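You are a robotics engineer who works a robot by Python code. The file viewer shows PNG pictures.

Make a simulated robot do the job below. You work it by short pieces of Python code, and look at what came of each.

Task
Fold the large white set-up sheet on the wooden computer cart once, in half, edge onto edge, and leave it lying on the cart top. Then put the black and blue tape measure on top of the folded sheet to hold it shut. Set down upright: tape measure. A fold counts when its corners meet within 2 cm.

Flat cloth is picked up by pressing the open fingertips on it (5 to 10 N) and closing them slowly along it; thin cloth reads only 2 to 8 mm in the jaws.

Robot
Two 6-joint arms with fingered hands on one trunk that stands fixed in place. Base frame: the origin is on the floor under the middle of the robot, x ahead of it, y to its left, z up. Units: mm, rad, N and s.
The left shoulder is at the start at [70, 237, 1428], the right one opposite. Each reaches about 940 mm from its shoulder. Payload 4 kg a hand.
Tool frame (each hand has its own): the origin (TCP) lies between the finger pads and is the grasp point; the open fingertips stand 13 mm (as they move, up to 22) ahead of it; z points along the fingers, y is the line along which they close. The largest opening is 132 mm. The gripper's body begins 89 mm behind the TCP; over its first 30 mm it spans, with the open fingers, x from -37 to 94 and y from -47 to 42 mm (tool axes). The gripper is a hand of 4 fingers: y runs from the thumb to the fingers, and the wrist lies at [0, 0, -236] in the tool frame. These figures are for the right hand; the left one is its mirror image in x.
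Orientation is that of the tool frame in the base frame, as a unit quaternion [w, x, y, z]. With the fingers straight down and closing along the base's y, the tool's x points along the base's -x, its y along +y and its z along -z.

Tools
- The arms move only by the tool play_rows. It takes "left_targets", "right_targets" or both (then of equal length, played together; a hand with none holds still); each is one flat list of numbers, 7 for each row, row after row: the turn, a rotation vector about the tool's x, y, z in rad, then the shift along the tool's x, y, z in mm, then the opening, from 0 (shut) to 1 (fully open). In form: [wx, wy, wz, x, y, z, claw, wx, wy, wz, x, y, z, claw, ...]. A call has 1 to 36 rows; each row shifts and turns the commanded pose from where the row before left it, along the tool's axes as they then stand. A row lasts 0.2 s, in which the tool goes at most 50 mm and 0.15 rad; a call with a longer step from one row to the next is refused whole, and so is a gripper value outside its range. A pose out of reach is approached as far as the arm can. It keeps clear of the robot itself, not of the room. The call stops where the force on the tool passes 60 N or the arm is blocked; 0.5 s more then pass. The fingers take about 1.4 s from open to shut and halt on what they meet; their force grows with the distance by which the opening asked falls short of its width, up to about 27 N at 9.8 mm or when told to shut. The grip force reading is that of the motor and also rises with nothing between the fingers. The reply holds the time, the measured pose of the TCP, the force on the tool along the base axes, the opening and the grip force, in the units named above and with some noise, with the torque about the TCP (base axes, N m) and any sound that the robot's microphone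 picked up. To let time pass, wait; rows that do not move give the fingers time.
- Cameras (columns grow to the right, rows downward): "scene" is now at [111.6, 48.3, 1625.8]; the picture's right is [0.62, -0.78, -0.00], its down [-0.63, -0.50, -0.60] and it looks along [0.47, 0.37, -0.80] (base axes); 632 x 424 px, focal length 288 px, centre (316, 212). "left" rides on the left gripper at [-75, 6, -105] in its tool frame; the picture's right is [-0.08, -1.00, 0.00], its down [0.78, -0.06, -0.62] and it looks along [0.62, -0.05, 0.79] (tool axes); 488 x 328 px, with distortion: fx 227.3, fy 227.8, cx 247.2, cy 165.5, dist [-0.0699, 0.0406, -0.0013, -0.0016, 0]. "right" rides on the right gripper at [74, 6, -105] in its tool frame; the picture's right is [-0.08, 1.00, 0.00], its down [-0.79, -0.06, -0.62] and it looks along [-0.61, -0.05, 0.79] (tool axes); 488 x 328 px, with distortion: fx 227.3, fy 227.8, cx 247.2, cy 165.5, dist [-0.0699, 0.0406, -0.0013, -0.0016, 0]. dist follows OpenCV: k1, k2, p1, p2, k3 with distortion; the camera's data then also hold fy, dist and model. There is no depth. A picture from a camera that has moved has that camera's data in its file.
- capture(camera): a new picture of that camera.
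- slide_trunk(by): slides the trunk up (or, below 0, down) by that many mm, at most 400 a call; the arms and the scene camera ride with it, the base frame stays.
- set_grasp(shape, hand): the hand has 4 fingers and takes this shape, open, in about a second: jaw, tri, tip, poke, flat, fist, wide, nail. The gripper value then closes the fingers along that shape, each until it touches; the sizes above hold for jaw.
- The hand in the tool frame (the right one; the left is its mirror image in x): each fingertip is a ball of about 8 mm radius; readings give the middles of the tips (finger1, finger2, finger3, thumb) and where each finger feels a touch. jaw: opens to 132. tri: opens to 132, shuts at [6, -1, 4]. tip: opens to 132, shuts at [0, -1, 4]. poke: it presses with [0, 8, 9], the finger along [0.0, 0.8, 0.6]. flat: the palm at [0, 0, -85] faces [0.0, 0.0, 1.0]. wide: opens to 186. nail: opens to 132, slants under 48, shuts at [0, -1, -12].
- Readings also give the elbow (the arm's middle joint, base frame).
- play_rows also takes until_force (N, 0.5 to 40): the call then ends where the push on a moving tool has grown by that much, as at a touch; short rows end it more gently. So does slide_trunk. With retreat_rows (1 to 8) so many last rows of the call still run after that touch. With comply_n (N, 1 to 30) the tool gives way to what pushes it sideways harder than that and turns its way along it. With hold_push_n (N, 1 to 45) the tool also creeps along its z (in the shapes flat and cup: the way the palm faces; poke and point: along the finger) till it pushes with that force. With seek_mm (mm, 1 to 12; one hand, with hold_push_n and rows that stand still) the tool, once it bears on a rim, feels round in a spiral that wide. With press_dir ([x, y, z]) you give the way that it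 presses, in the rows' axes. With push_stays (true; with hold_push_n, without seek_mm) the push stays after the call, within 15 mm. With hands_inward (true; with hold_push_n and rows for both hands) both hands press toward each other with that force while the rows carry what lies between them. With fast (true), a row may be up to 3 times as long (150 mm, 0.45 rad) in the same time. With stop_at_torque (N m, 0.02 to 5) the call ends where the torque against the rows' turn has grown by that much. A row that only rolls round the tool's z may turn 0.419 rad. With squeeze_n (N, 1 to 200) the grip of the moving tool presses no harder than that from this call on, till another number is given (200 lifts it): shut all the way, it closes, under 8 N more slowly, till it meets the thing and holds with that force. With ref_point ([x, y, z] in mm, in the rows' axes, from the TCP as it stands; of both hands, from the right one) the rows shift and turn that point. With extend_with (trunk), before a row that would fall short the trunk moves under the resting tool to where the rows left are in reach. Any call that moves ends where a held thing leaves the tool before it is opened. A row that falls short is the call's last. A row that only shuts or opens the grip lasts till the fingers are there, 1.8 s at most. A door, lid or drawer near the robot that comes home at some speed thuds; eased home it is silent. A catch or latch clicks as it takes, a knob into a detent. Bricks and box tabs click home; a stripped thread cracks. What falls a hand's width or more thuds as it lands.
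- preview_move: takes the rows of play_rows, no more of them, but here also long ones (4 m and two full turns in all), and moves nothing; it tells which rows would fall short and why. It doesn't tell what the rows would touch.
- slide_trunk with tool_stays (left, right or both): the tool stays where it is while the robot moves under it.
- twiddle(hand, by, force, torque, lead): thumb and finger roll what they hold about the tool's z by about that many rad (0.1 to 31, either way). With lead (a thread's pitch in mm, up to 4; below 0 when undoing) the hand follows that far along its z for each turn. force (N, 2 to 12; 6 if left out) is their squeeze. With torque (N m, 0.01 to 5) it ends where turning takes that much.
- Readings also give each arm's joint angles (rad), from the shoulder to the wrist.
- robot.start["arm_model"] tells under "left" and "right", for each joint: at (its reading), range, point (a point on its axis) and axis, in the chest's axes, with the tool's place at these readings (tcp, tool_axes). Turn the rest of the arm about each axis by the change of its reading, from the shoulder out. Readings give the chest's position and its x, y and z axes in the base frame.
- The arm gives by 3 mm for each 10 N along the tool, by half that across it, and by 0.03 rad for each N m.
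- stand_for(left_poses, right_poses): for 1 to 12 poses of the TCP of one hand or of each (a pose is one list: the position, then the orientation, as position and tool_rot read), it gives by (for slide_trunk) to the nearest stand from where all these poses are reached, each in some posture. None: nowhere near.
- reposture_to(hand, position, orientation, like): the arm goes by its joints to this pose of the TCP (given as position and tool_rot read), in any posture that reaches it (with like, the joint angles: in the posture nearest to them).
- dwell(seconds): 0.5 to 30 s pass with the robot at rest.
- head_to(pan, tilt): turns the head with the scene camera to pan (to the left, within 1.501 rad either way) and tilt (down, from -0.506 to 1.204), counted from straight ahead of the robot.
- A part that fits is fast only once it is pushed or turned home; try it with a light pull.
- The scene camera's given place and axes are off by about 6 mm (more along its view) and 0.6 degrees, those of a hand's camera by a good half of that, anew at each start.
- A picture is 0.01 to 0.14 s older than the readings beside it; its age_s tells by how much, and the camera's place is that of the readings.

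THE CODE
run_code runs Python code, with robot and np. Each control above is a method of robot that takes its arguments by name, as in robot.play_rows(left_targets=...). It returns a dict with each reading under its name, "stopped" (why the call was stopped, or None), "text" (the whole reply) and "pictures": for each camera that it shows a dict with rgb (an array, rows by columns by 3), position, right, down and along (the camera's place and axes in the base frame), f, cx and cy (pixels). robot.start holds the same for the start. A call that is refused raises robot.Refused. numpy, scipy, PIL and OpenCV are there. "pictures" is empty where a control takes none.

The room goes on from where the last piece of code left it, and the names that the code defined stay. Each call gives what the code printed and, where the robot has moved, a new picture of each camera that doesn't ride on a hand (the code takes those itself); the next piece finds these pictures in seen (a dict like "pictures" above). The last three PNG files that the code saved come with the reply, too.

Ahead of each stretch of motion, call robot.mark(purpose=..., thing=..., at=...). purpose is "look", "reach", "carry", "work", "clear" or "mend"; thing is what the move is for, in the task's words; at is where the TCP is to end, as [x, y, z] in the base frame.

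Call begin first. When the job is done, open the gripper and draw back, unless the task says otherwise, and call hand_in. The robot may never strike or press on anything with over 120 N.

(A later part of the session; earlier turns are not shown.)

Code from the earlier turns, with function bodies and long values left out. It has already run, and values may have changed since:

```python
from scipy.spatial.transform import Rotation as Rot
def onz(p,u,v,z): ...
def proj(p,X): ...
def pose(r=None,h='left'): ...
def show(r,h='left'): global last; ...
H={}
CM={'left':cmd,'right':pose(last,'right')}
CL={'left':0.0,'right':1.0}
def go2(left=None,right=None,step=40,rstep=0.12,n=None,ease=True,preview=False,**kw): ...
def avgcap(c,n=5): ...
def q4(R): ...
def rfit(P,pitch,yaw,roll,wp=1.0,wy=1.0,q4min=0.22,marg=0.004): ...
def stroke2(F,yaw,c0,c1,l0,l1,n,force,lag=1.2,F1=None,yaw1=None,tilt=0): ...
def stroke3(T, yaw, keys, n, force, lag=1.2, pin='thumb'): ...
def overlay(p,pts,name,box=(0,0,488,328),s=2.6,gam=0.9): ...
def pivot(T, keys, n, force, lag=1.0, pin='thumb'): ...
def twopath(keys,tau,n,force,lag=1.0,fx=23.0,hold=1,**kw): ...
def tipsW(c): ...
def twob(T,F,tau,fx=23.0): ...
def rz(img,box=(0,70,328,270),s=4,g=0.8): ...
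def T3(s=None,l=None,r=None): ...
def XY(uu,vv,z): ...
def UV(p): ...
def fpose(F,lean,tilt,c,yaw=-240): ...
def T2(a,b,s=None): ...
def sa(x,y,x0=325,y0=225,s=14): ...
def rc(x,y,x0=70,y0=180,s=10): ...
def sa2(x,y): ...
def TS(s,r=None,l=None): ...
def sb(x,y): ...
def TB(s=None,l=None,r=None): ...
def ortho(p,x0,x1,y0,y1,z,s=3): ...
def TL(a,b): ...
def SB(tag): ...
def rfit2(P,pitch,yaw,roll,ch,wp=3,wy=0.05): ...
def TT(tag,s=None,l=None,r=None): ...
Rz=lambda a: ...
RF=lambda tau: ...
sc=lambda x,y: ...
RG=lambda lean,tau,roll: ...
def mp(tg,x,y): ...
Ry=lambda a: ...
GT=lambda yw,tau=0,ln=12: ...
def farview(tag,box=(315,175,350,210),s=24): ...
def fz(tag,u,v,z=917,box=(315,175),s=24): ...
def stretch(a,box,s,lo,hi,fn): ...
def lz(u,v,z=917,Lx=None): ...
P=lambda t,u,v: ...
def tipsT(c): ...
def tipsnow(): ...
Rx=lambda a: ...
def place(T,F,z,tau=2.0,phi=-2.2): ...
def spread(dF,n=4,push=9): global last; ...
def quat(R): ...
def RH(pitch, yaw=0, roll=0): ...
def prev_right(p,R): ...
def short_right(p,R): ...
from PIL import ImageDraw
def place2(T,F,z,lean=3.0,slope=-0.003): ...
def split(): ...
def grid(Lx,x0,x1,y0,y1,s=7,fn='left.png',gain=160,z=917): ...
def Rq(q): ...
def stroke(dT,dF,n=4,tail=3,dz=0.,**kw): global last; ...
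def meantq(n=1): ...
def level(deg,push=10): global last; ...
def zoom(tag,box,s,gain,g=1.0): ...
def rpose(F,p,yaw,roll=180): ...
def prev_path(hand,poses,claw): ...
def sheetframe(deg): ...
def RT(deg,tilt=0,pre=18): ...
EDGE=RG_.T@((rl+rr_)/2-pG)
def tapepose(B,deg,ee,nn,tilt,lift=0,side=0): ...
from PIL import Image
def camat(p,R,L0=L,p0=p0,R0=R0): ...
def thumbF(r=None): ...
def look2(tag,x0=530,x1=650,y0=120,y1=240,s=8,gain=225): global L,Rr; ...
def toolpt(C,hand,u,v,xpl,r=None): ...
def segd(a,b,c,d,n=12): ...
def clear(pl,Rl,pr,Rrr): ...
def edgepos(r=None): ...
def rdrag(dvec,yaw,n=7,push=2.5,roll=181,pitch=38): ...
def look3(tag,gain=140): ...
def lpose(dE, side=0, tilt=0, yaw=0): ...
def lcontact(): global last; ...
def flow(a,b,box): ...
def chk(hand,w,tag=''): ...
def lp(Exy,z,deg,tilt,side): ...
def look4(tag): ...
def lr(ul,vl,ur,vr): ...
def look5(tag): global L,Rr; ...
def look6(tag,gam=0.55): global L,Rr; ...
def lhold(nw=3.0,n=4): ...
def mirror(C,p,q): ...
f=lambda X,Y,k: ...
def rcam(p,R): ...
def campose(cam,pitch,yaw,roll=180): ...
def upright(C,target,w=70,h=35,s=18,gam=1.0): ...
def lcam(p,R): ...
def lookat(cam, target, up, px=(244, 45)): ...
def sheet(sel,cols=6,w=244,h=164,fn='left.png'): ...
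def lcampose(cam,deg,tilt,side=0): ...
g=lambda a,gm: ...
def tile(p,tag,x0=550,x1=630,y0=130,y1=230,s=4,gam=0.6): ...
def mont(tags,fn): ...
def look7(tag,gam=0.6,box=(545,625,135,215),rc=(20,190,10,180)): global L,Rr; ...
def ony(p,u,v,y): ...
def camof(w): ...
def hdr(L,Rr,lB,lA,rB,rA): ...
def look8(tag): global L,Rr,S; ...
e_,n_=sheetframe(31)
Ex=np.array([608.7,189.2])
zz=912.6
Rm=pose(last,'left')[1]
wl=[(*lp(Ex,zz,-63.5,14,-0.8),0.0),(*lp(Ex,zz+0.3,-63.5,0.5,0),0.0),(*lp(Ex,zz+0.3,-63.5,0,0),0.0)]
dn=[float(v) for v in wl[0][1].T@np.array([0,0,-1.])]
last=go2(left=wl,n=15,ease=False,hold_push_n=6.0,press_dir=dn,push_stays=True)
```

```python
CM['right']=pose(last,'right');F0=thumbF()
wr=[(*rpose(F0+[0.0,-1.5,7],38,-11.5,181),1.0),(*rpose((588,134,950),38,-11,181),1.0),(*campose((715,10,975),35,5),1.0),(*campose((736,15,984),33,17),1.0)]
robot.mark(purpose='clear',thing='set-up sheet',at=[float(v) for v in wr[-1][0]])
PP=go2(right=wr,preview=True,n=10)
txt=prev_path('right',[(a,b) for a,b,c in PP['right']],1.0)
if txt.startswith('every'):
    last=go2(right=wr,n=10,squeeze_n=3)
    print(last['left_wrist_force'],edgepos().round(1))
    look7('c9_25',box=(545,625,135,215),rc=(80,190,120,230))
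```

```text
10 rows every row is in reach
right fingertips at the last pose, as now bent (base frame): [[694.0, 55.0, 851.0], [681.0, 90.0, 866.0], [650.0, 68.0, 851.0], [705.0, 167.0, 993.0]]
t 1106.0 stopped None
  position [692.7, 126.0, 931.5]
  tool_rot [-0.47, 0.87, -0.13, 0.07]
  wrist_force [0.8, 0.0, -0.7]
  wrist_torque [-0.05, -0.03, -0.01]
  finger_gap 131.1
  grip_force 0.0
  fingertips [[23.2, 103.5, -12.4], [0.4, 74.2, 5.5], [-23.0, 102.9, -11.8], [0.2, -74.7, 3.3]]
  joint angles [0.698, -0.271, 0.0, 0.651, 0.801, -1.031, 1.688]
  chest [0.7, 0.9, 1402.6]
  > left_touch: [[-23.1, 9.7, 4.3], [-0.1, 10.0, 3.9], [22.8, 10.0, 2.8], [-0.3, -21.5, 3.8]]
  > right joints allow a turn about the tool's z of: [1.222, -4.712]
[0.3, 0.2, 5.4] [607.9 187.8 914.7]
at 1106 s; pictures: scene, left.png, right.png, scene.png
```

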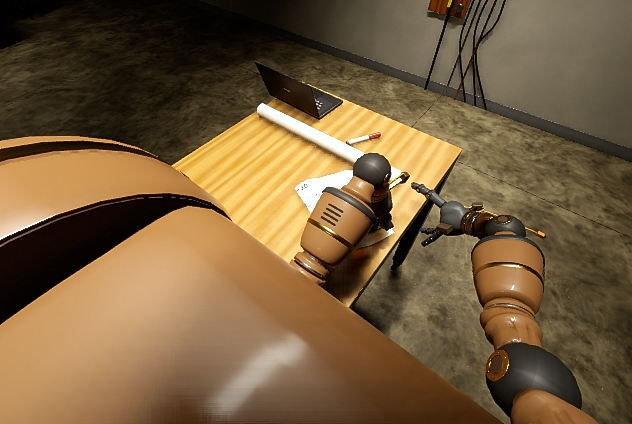

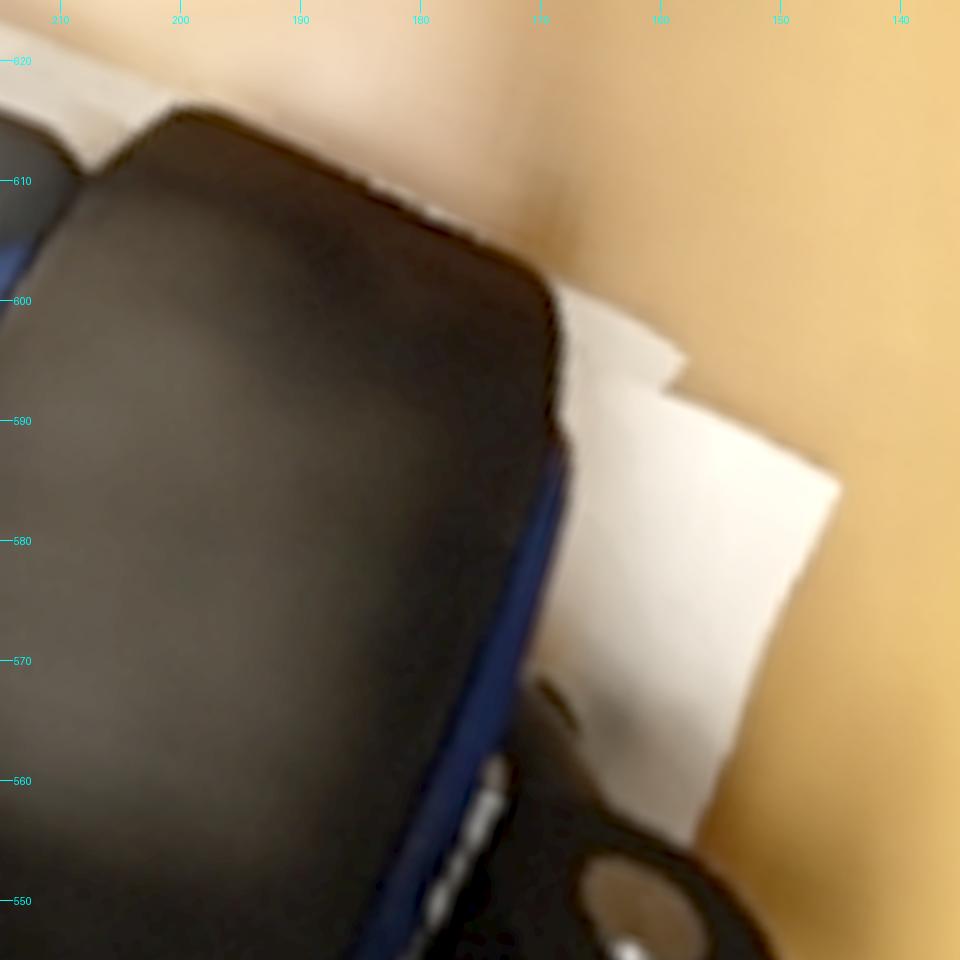

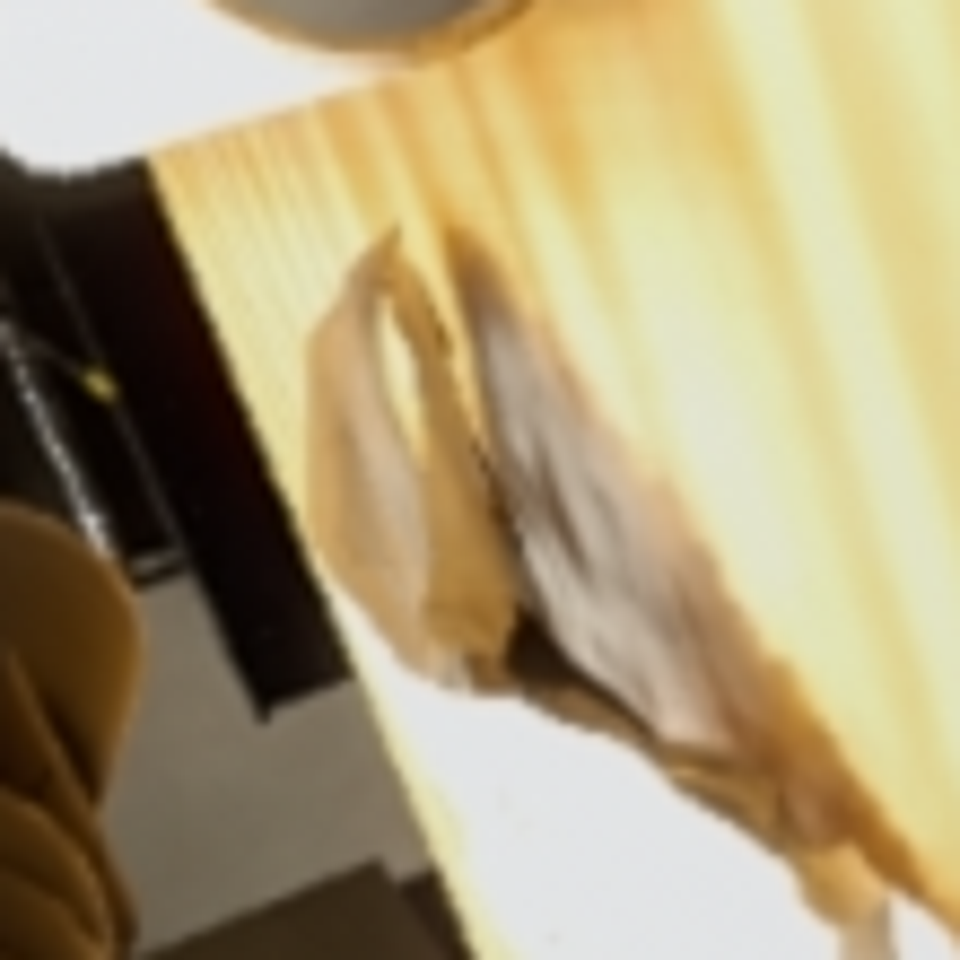

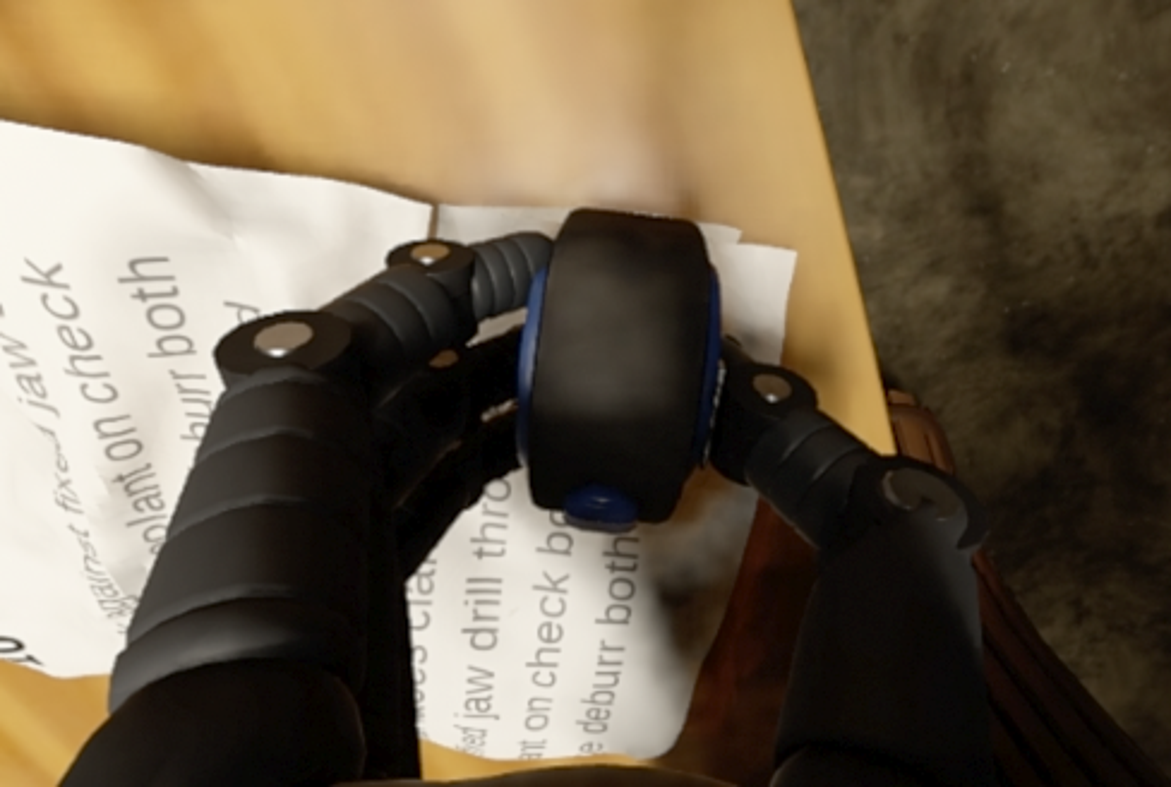

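```python
p1,R1=pose(last,'left');CM['left']=(p1,R1)
robot.mark(purpose='clear',thing='tape measure',at=[float(p1[0]),float(p1[1]),float(p1[2]+62)])
up=R1.T@np.array([0,0,1.])
rows=[0,0,0,*(up*0.9),0.0]+[0,0,0,*(up*0.8),0.0]+[0,0,0,0,0,0,0.0]*2
last=robot.play_rows(left_targets=[float(v) for v in rows]);show(last,'left')
CM['left']=(p1+[0,0,1.7],R1)
if last['left_wrist_force'][2]<3.0:
    last=robot.play_rows(left_targets=[0,0,0,0,0,0,0.44]);show(last,'left');CL['left']=0.44
    look7('c9_26',box=(545,625,135,215),rc=(80,190,120,230))
```

```text
t 1107.0 stopped None
  position [579.4, 204.1, 954.8]
  tool_rot [0.163, 0.219, 0.962, 0.014]
  wrist_force [0.7, 0.9, 5.4]
  wrist_torque [-0.04, 0.04, -0.01]
  finger_gap 28.0
  grip_force 26.9
  fingertips [[-22.8, 14.7, 5.3], [-0.6, 14.5, 4.4], [22.4, 16.3, 3.9], [0.8, -27.6, 2.9]]
  joint angles [0.229, -0.066, 0.0, 1.782, -0.019, -1.682, 1.121]
  chest [0.9, 1.0, 1402.6]
  > left_touch: [[-22.8, 10.7, 4.1], [0.1, 10.4, 3.6], [23.0, 10.0, 3.1], [-0.4, -22.6, 3.4]]
  > left joints allow a turn about the tool's z of: [4.014, -1.745]
at 1107 s; pictures: scene
```

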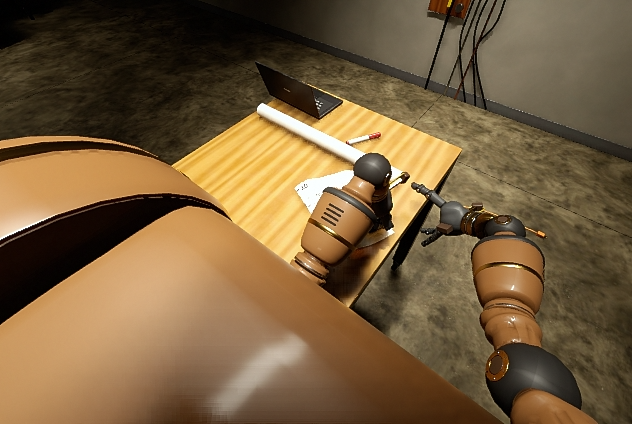

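```python
for k in range(5):
    last=robot.play_rows(left_targets=[float(v) for v in [0,0,0,*(up*0.6),0.0]+[0,0,0,0,0,0,0.0]*2])
    CM['left']=(CM['left'][0]+[0,0,0.6],R1)
    print(k,last['left_wrist_force'],last['left_position'])
    if last['left_wrist_force'][2]<2.8: break
if last['left_wrist_force'][2]<3.2:
    last=robot.play_rows(left_targets=[0,0,0,0,0,0,0.44]);show(last,'left');CL['left']=0.44
    look7('c9_26',box=(545,625,135,215),rc=(80,190,120,230))
```

```text
0 [1.7, 0.6, 4.2] [579.3, 204.0, 954.9]
1 [1.3, 0.7, 2.3] [578.6, 203.0, 954.8]
t 1110.3 stopped None
  position [577.8, 206.7, 953.2]
  tool_rot [0.162, 0.219, 0.962, 0.014]
  wrist_force [0.3, 0.9, -0.4]
  wrist_torque [-0.01, 0.01, -0.02]
  finger_gap 58.4
  grip_force 0.1
  fingertips [[-22.7, 36.8, 5.3], [-0.3, 37.0, 4.5], [23.3, 37.2, 5.4], [-0.4, -38.3, 2.8]]
  joint angles [0.227, -0.066, 0.0, 1.778, -0.021, -1.682, 1.121]
  chest [-0.7, 0.2, 1402.7]
  > left joints allow a turn about the tool's z of: [4.014, -1.745]
at 1110 s; pictures: scene, left.png, right.png, scene.png
```

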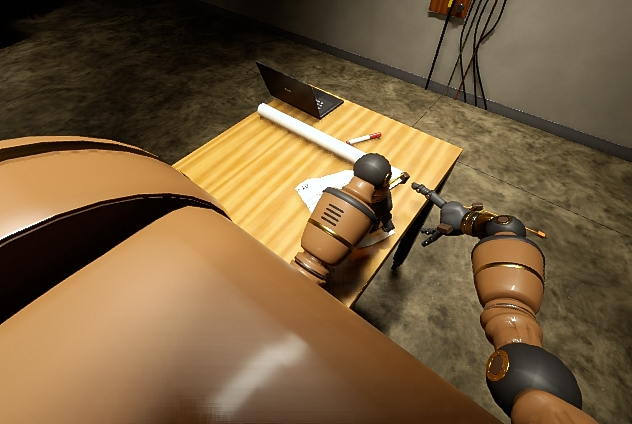

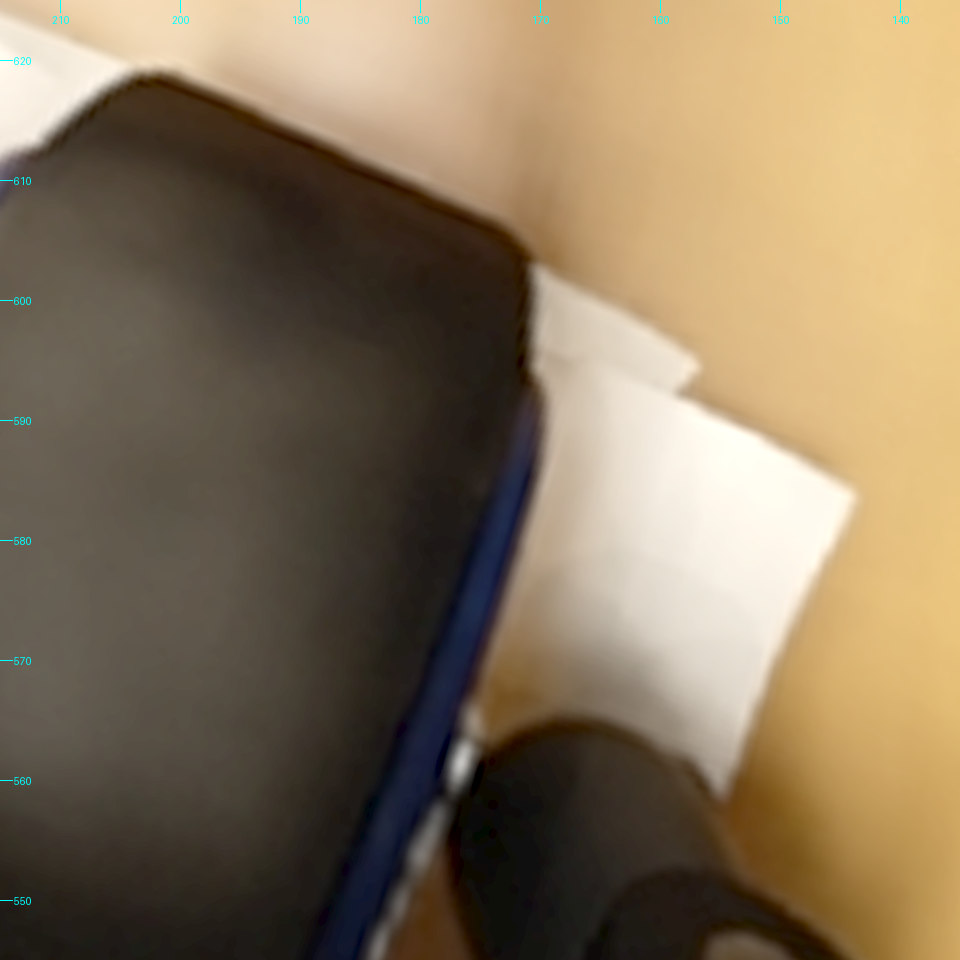

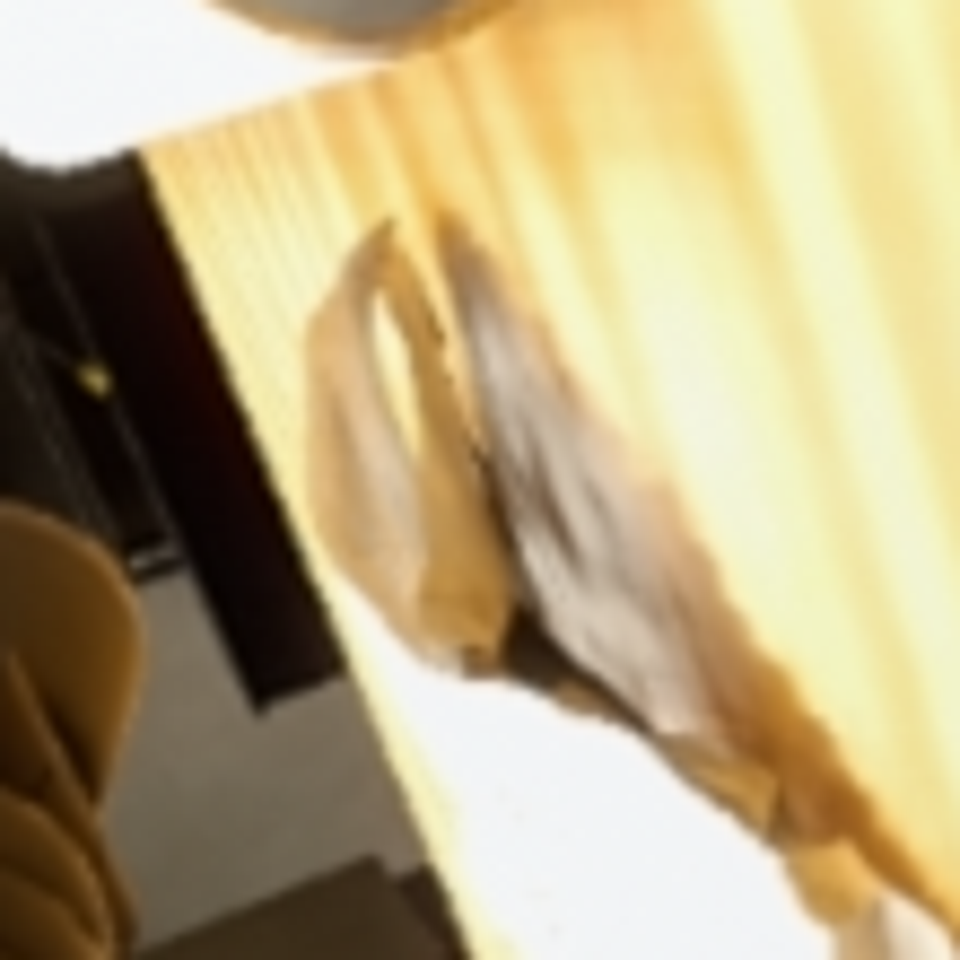

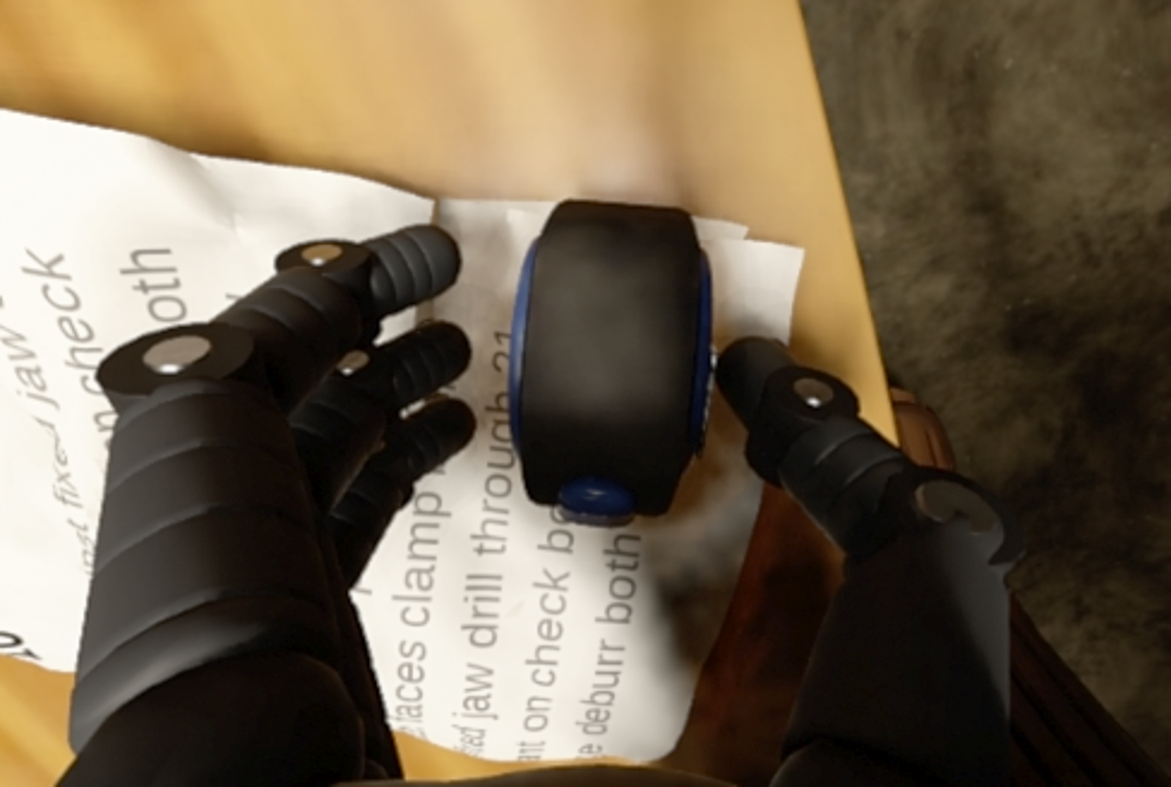

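```python
PG3=pose(last,'left');CM['left']=PG3;pc,Rc=PG3
w=lcampose((770,385,1118),-60,10)
way=[(pc+[-0.9,-1.8,30],Rc,0.44),(pc+[0,-1,63],RT(-63.5,2),0.44),(np.array([635,290,1028.]),RT(-62,6),0.44),(w[0],w[1],0.44)]
PP=go2(left=way,preview=True)
txt=prev_path('left',[(a,b) for a,b,c in PP['left']],0.44)
if txt.startswith('every'):
    robot.mark(purpose='look',thing='header corners of the set-up sheet',at=[float(v) for v in w[0]])
    last=go2(left=way)
    L=avgcap('left',8);Rr=avgcap('right',10);S=avgcap('scene',6);H['c9_27l']=L;H['c9_27r']=Rr;H['c9_27s']=S
    Image.fromarray(L['rgb']).resize((int(488*2.6),int(328*2.6)),Image.BICUBIC).save('left.png')
    Image.fromarray(Rr['rgb'][90:170,125:205]).resize((800,800),Image.BICUBIC).save('right.png')
    Image.fromarray(g(L['rgb'][60:160,255:355].astype(float),0.6)).resize((1000,1000),Image.BICUBIC).save('scene.png')
```

```text
11 rows every row is in reach
left fingertips at the last pose, as now bent (base frame): [[762.0, 437.0, 1006.0], [742.0, 449.0, 1003.0], [722.0, 460.0, 1000.0], [705.0, 383.0, 996.0]]
t 1113.2 stopped None
  position [721.8, 416.8, 1002.8]
  tool_rot [0.082, 0.256, 0.963, 0.032]
  wrist_force [-0.6, 0.9, 0.7]
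  wrist_torque [0.01, -0.04, 0.01]
  finger_gap 58.4
  grip_force 0.1
  fingertips [[-22.7, 36.8, 5.3], [-0.3, 37.0, 4.5], [23.3, 37.2, 5.4], [-0.4, -38.3, 2.8]]
  joint angles [0.843, 0.302, 0.0, 0.909, 0.216, -1.595, 0.866]
  chest [0.6, 0.7, 1402.1]
  > left joints allow a turn about the tool's z of: [3.84, -2.094]
at 1113 s; pictures: scene, left.png, right.png, scene.png
```

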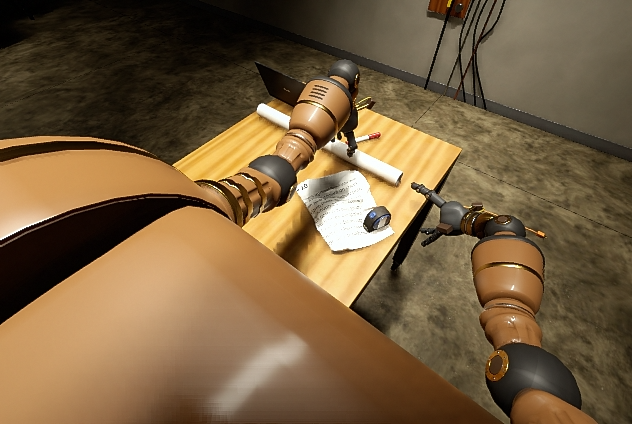

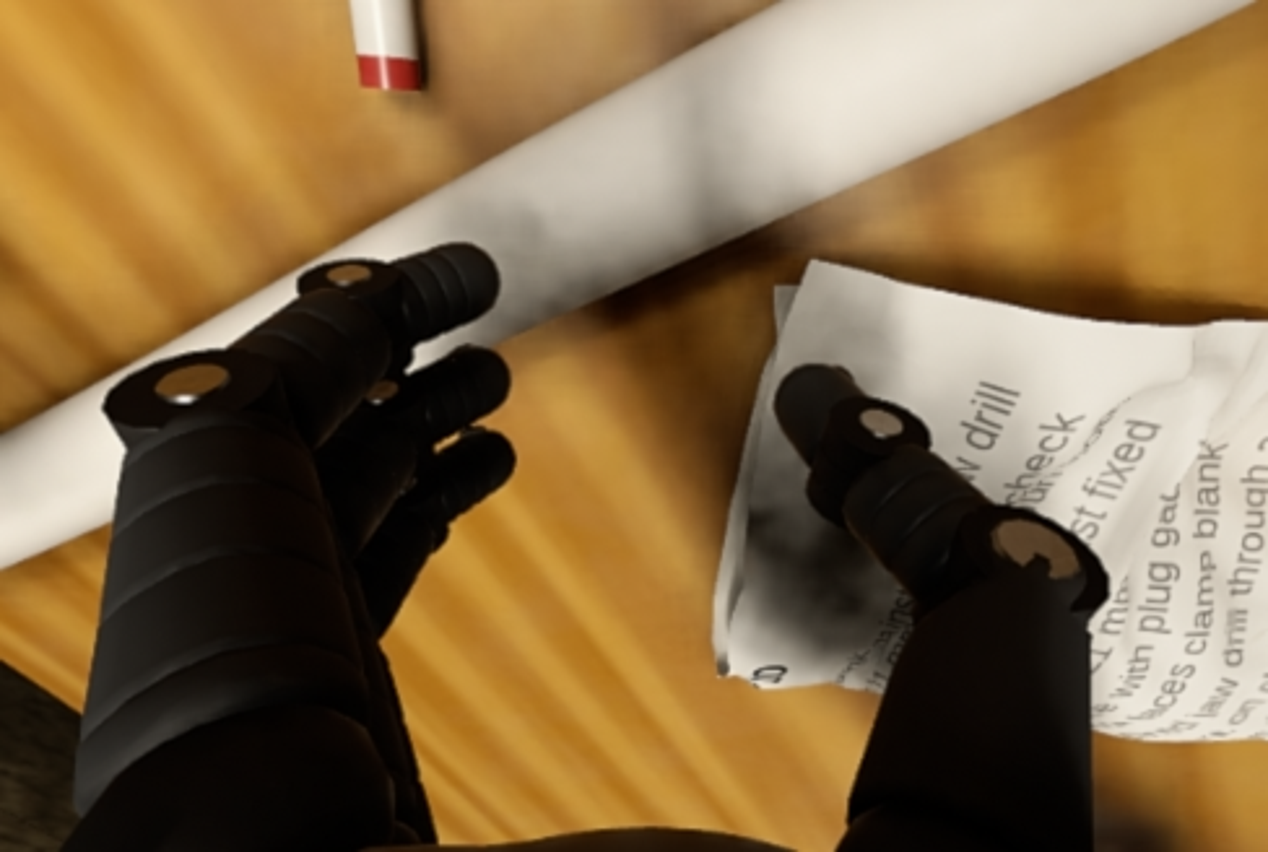

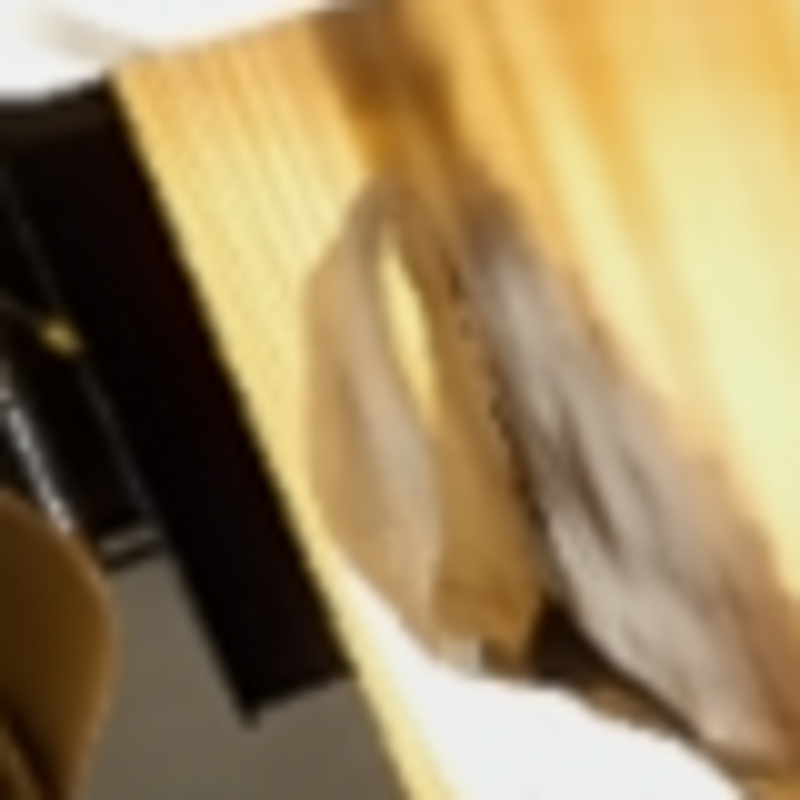

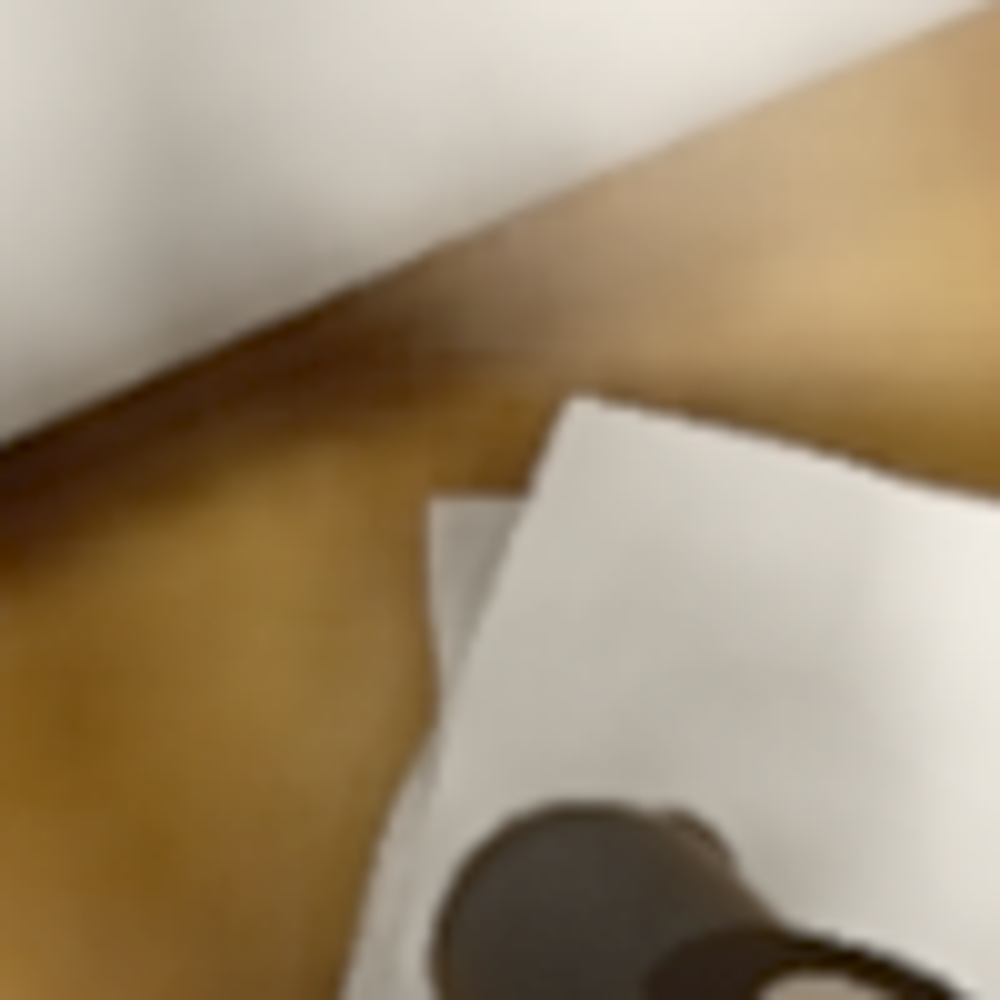

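```python
lB=(255+56.8-.5,60+39.0-.5);lA=(255+42.7-.5,60+49.6-.5)
R26=H['c9_26r'];sc=110/960
rB=(120+393*sc-.5,80+215*sc-.5);rA=(120+385*sc-.5,80+250*sc-.5)
XB,XA=hdr(L,R26,lB,lA,rB,rA)
for zB,zA in ((923,923),(925,922),(926,920),(921,924)):
    print(zB,zA,np.linalg.norm(onz(L,*lB,zB)-onz(L,*lA,zA)).round(1))
# far pair: left camera over the tape (c9_26l) with the right side view
L26=H['c9_26l']
fA=proj(L26,[[594.5,156.5,917]])[0];fB=proj(L26,[[583.9,143.5,917]])[0]
for zA,zB in ((917,917),(921,917),(921,920),(923,917),(919,922)):
    print('far',zA,zB,np.linalg.norm(onz(L26,*fA,zA)-onz(L26,*fB,zB)).round(1))
im=Image.fromarray(Rr['rgb'][200:320,210:330]).resize((1080,1080),Image.BICUBIC);dr=ImageDraw.Draw(im)
for f_,c in ((fA,(255,0,0)),(fB,(0,0,255))):
    for z in (915,920,925):
        u=(proj(Rr,onz(L26,*f_,z))[0]-[210,200]+.5)*9;dr.ellipse([u[0]-3,u[1]-3,u[0]+3,u[1]+3],fill=c)
im.save('right.png')
Image.fromarray(S['rgb'][150:265,285:415]).resize((130*8,115*8),Image.BICUBIC).save('scene.png')
Image.fromarray(Rr['rgb']).resize((int(488*2.6),int(328*2.6)),Image.BICUBIC).save('left.png')
```

```text
B [716.7 369.5 920.3] [1. 1.] A [711.8 383.3 920.9] [0.1 0.1] B-A [  4.9 -13.8  -0.6] dist 14.6
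923 923 14.1
925 922 14.6
926 920 15.7
921 924 14.4
far 917 917 16.8
far 921 917 18.0
far 921 920 16.7
far 923 917 18.9
far 919 922 15.9
at 1113 s; pictures: right.png, scene.png, left.png
```

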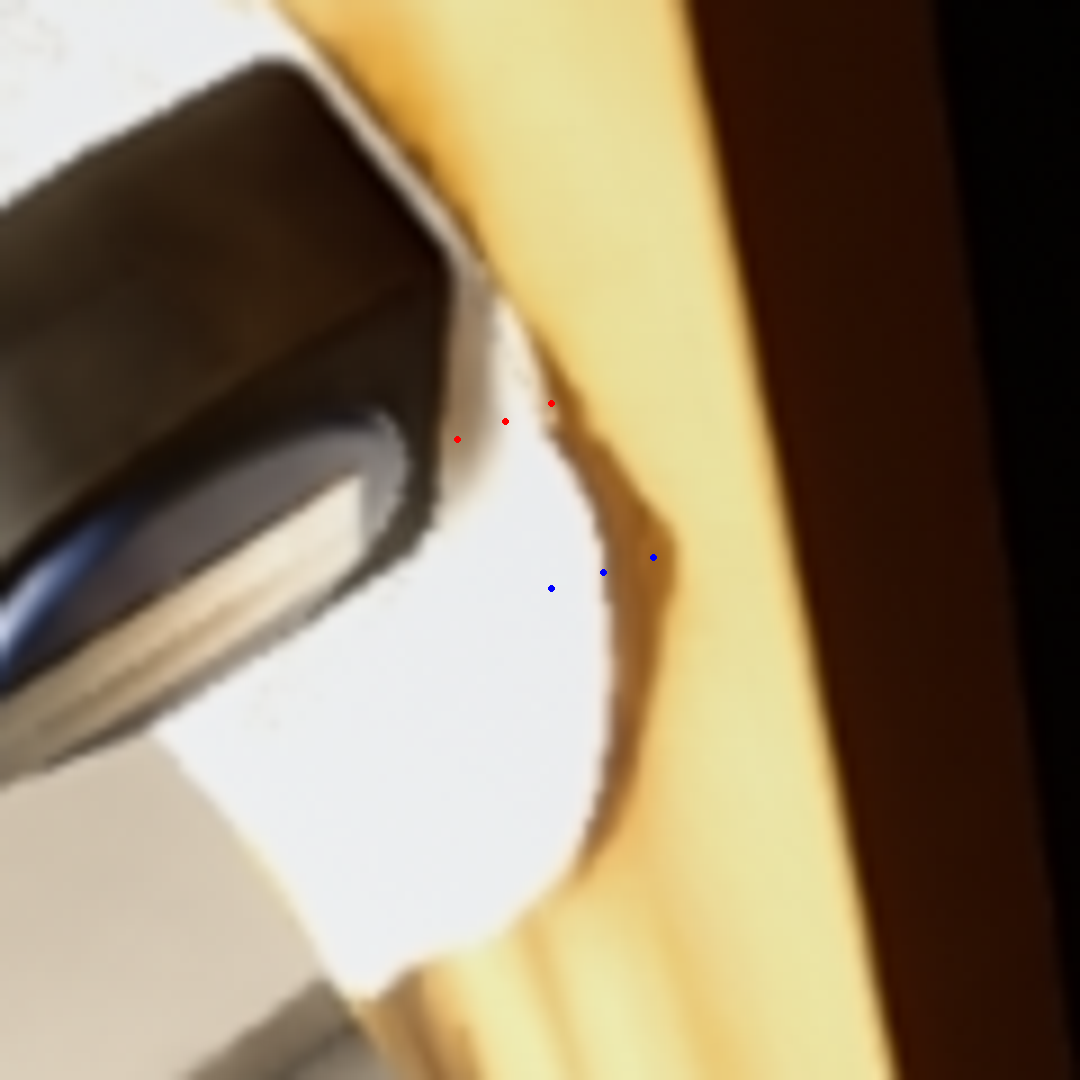

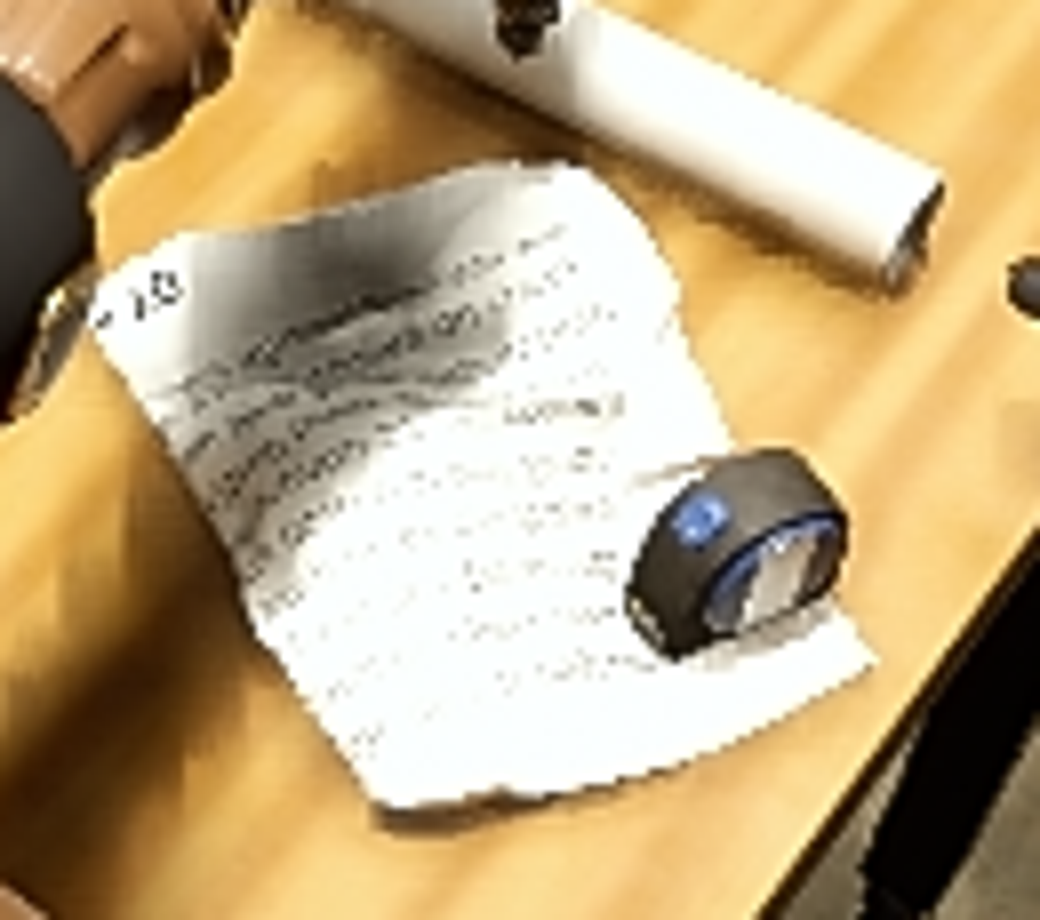

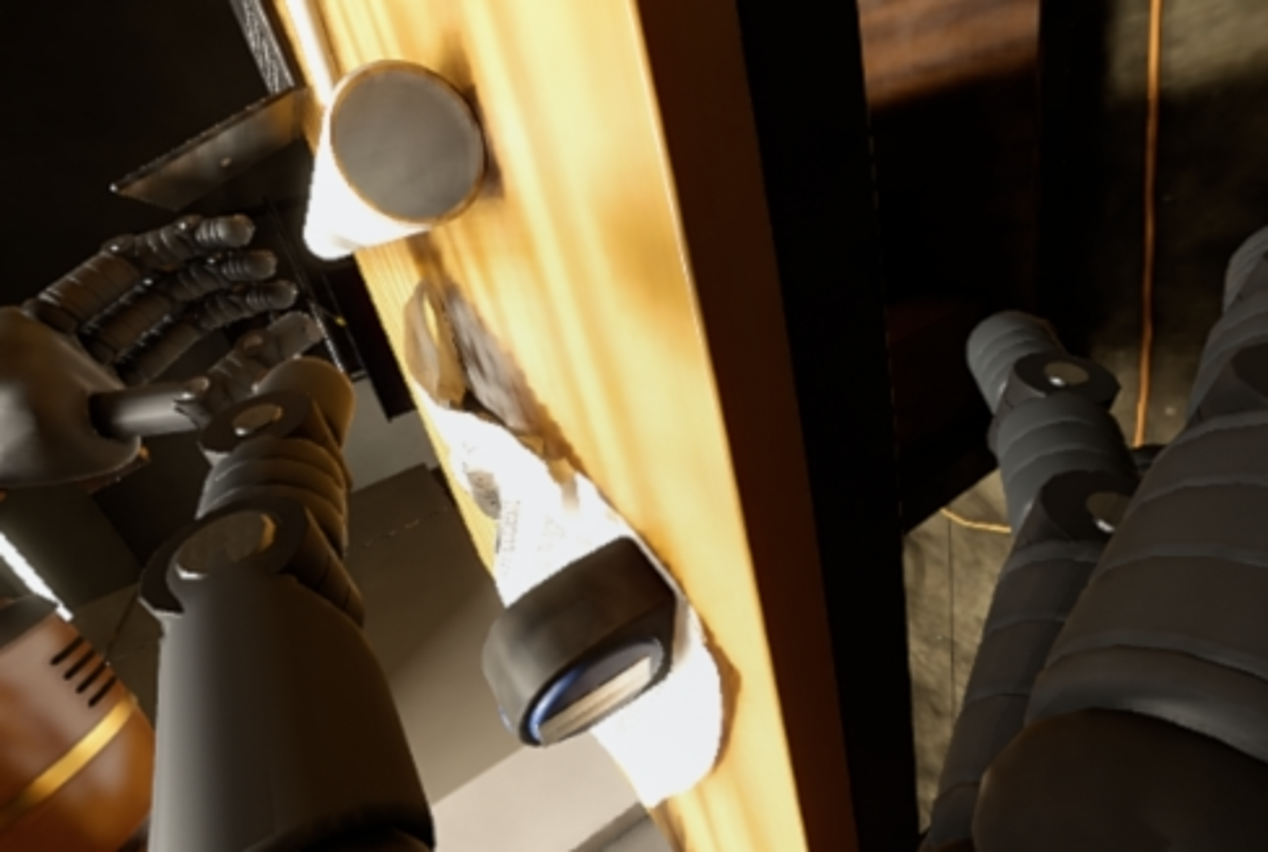

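```python
CM['left']=pose(last,'left');CM['right']=pose(last,'right')
qL=np.array(last['left_joint angles']);qR=np.array(last['right_joint angles'])
pl,Rl=CM['left'];pr,Rr0=CM['right']
Rl2=Rot.from_rotvec([0,-np.radians(22),0]).as_matrix()@RT(-60,0)
wl=[(pl+[-10,12,50],RT(-60,2),0.6),(np.array([640,540,1140.]),Rl2,1.0)]
wr=[(pr+[-25,-60,25],Rr0,1.0),(np.array([590,-60,1020.]),RH(28,25,180),1.0)]
for p_,R_,c_ in wl: chk('left',(p_,R_))
for p_,R_,c_ in wr: chk('right',(p_,R_))
PP=go2(left=wl,right=wr,preview=True,n=9)
print(Rl2[:,2].round(2))
```

```text
[ 712.  429. 1053.] err 0.0 [ 0.76  0.4   0.    1.15  0.4  -1.65  0.91] m 0.684
 [ 640.  540. 1140.] err 0.0 [ 0.3   1.    0.    1.61  1.06 -1.18  1.08] m 1.151
 [668.  67. 956.] err 0.0 [ 0.52 -0.21  0.    1.05  0.77 -1.24  1.8 ] m 0.008
 [ 590.  -60. 1020.] err 0.0 [ 0.19  0.04  0.    1.69  0.99 -1.35  2.06] m 0.152
9 rows every row is in reach
left fingertips at the last pose, as now bent (base frame): [[674.0, 561.0, 1161.0], [659.0, 572.0, 1148.0], [644.0, 583.0, 1134.0], [628.0, 505.0, 1128.0]]
right fingertips at the last pose, as now bent (base frame): [[587.0, -125.0, 935.0], [578.0, -89.0, 952.0], [545.0, -105.0, 935.0], [607.0, -27.0, 1084.0]]
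[ 0.65 -0.06 -0.76]
at 1113 s; pictures: scene
```

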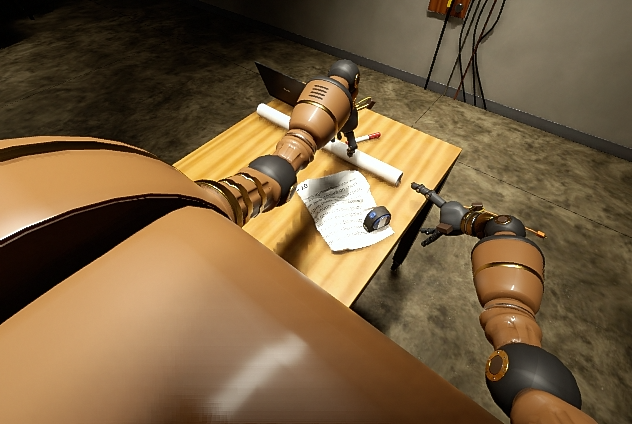

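```python
Rl2=Rot.from_rotvec([0,-np.radians(14),0]).as_matrix()@RT(-60,0)
wl=[(pl+[-10,10,50],RT(-60,2),0.6),(np.array([660,490,1130.]),Rl2,1.0)]
PP=go2(left=wl,right=wr,preview=True,n=9)
ok=prev_path('left',[(a,b) for a,b,c in PP['left']],1.0).startswith('every')
if ok:
    robot.mark(purpose='clear',thing='folded set-up sheet and tape measure',at=[660.,490.,1130.])
    last=go2(left=wl,right=wr,n=9)
    L=avgcap('left',8);Rr=avgcap('right',8);S=avgcap('scene',8);H['c9_28l']=L;H['c9_28r']=Rr;H['c9_28s']=S
    a=Image.fromarray(H['c9_27s']['rgb'][150:265,285:415]).resize((780,690),Image.BICUBIC)
    b=Image.fromarray(S['rgb'][150:265,285:415]).resize((780,690),Image.BICUBIC)
    M=Image.new('RGB',(1560,690));M.paste(a,(0,0));M.paste(b,(780,0));M.save('scene.png')
    Image.fromarray(L['rgb']).resize((int(488*2.6),int(328*2.6)),Image.BICUBIC).save('left.png')
    s0=robot.start['pictures']['scene']
    M=Image.new('RGB',(1440,900))
    for i,p_ in enumerate((s0,S)):
        M.paste(Image.fromarray(ortho(p_,230,1130,100,820,925,1)),(720*i,0))
    M.save('right.png')
```

```text
9 rows every row is in reach
left fingertips at the last pose, as now bent (base frame): [[696.0, 511.0, 1147.0], [680.0, 522.0, 1135.0], [663.0, 533.0, 1124.0], [647.0, 455.0, 1120.0]]
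right fingertips at the last pose, as now bent (base frame): [[587.0, -125.0, 935.0], [578.0, -89.0, 952.0], [545.0, -105.0, 935.0], [607.0, -27.0, 1084.0]]
t 1116.4 stopped None
  position [662.8, 488.8, 1129.1]
  tool_rot [0.278, 0.244, 0.928, 0.041]
  wrist_force [-0.1, -0.3, 0.6]
  wrist_torque [0.03, -0.04, 0.01]
  finger_gap 131.7
  grip_force 0.0
  fingertips [[-22.9, 74.1, 5.3], [-0.1, 74.1, 5.4], [23.2, 74.2, 4.6], [-0.1, -76.1, 3.8]]
  joint angles [0.503, 0.747, 0.0, 1.564, 0.806, -1.501, 1.066]
  chest [0.8, 0.5, 1402.1]
  > left joints allow a turn about the tool's z of: [4.014, -1.92]
  > right joints allow a turn about the tool's z of: [0.873, -5.061]
t 1116.4 stopped None
  position [592.2, -62.7, 1019.0]
  tool_rot [-0.504, 0.836, -0.187, 0.109]
  wrist_force [0.0, 0.9, 0.1]
  wrist_torque [-0.03, 0.03, 0.05]
  finger_gap 131.1
  grip_force 0.1
  fingertips [[23.2, 103.5, -12.4], [0.4, 74.2, 5.5], [-23.0, 102.9, -11.8], [0.2, -74.7, 3.3]]
  joint angles [0.188, 0.047, 0.0, 1.689, 1.009, -1.353, 2.063]
  chest [0.8, 0.5, 1402.1]
  > left joints allow a turn about the tool's z of: [4.014, -1.92]
  > right joints allow a turn about the tool's z of: [0.873, -5.061]
at 1116 s; pictures: scene, scene.png, left.png, right.png
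```

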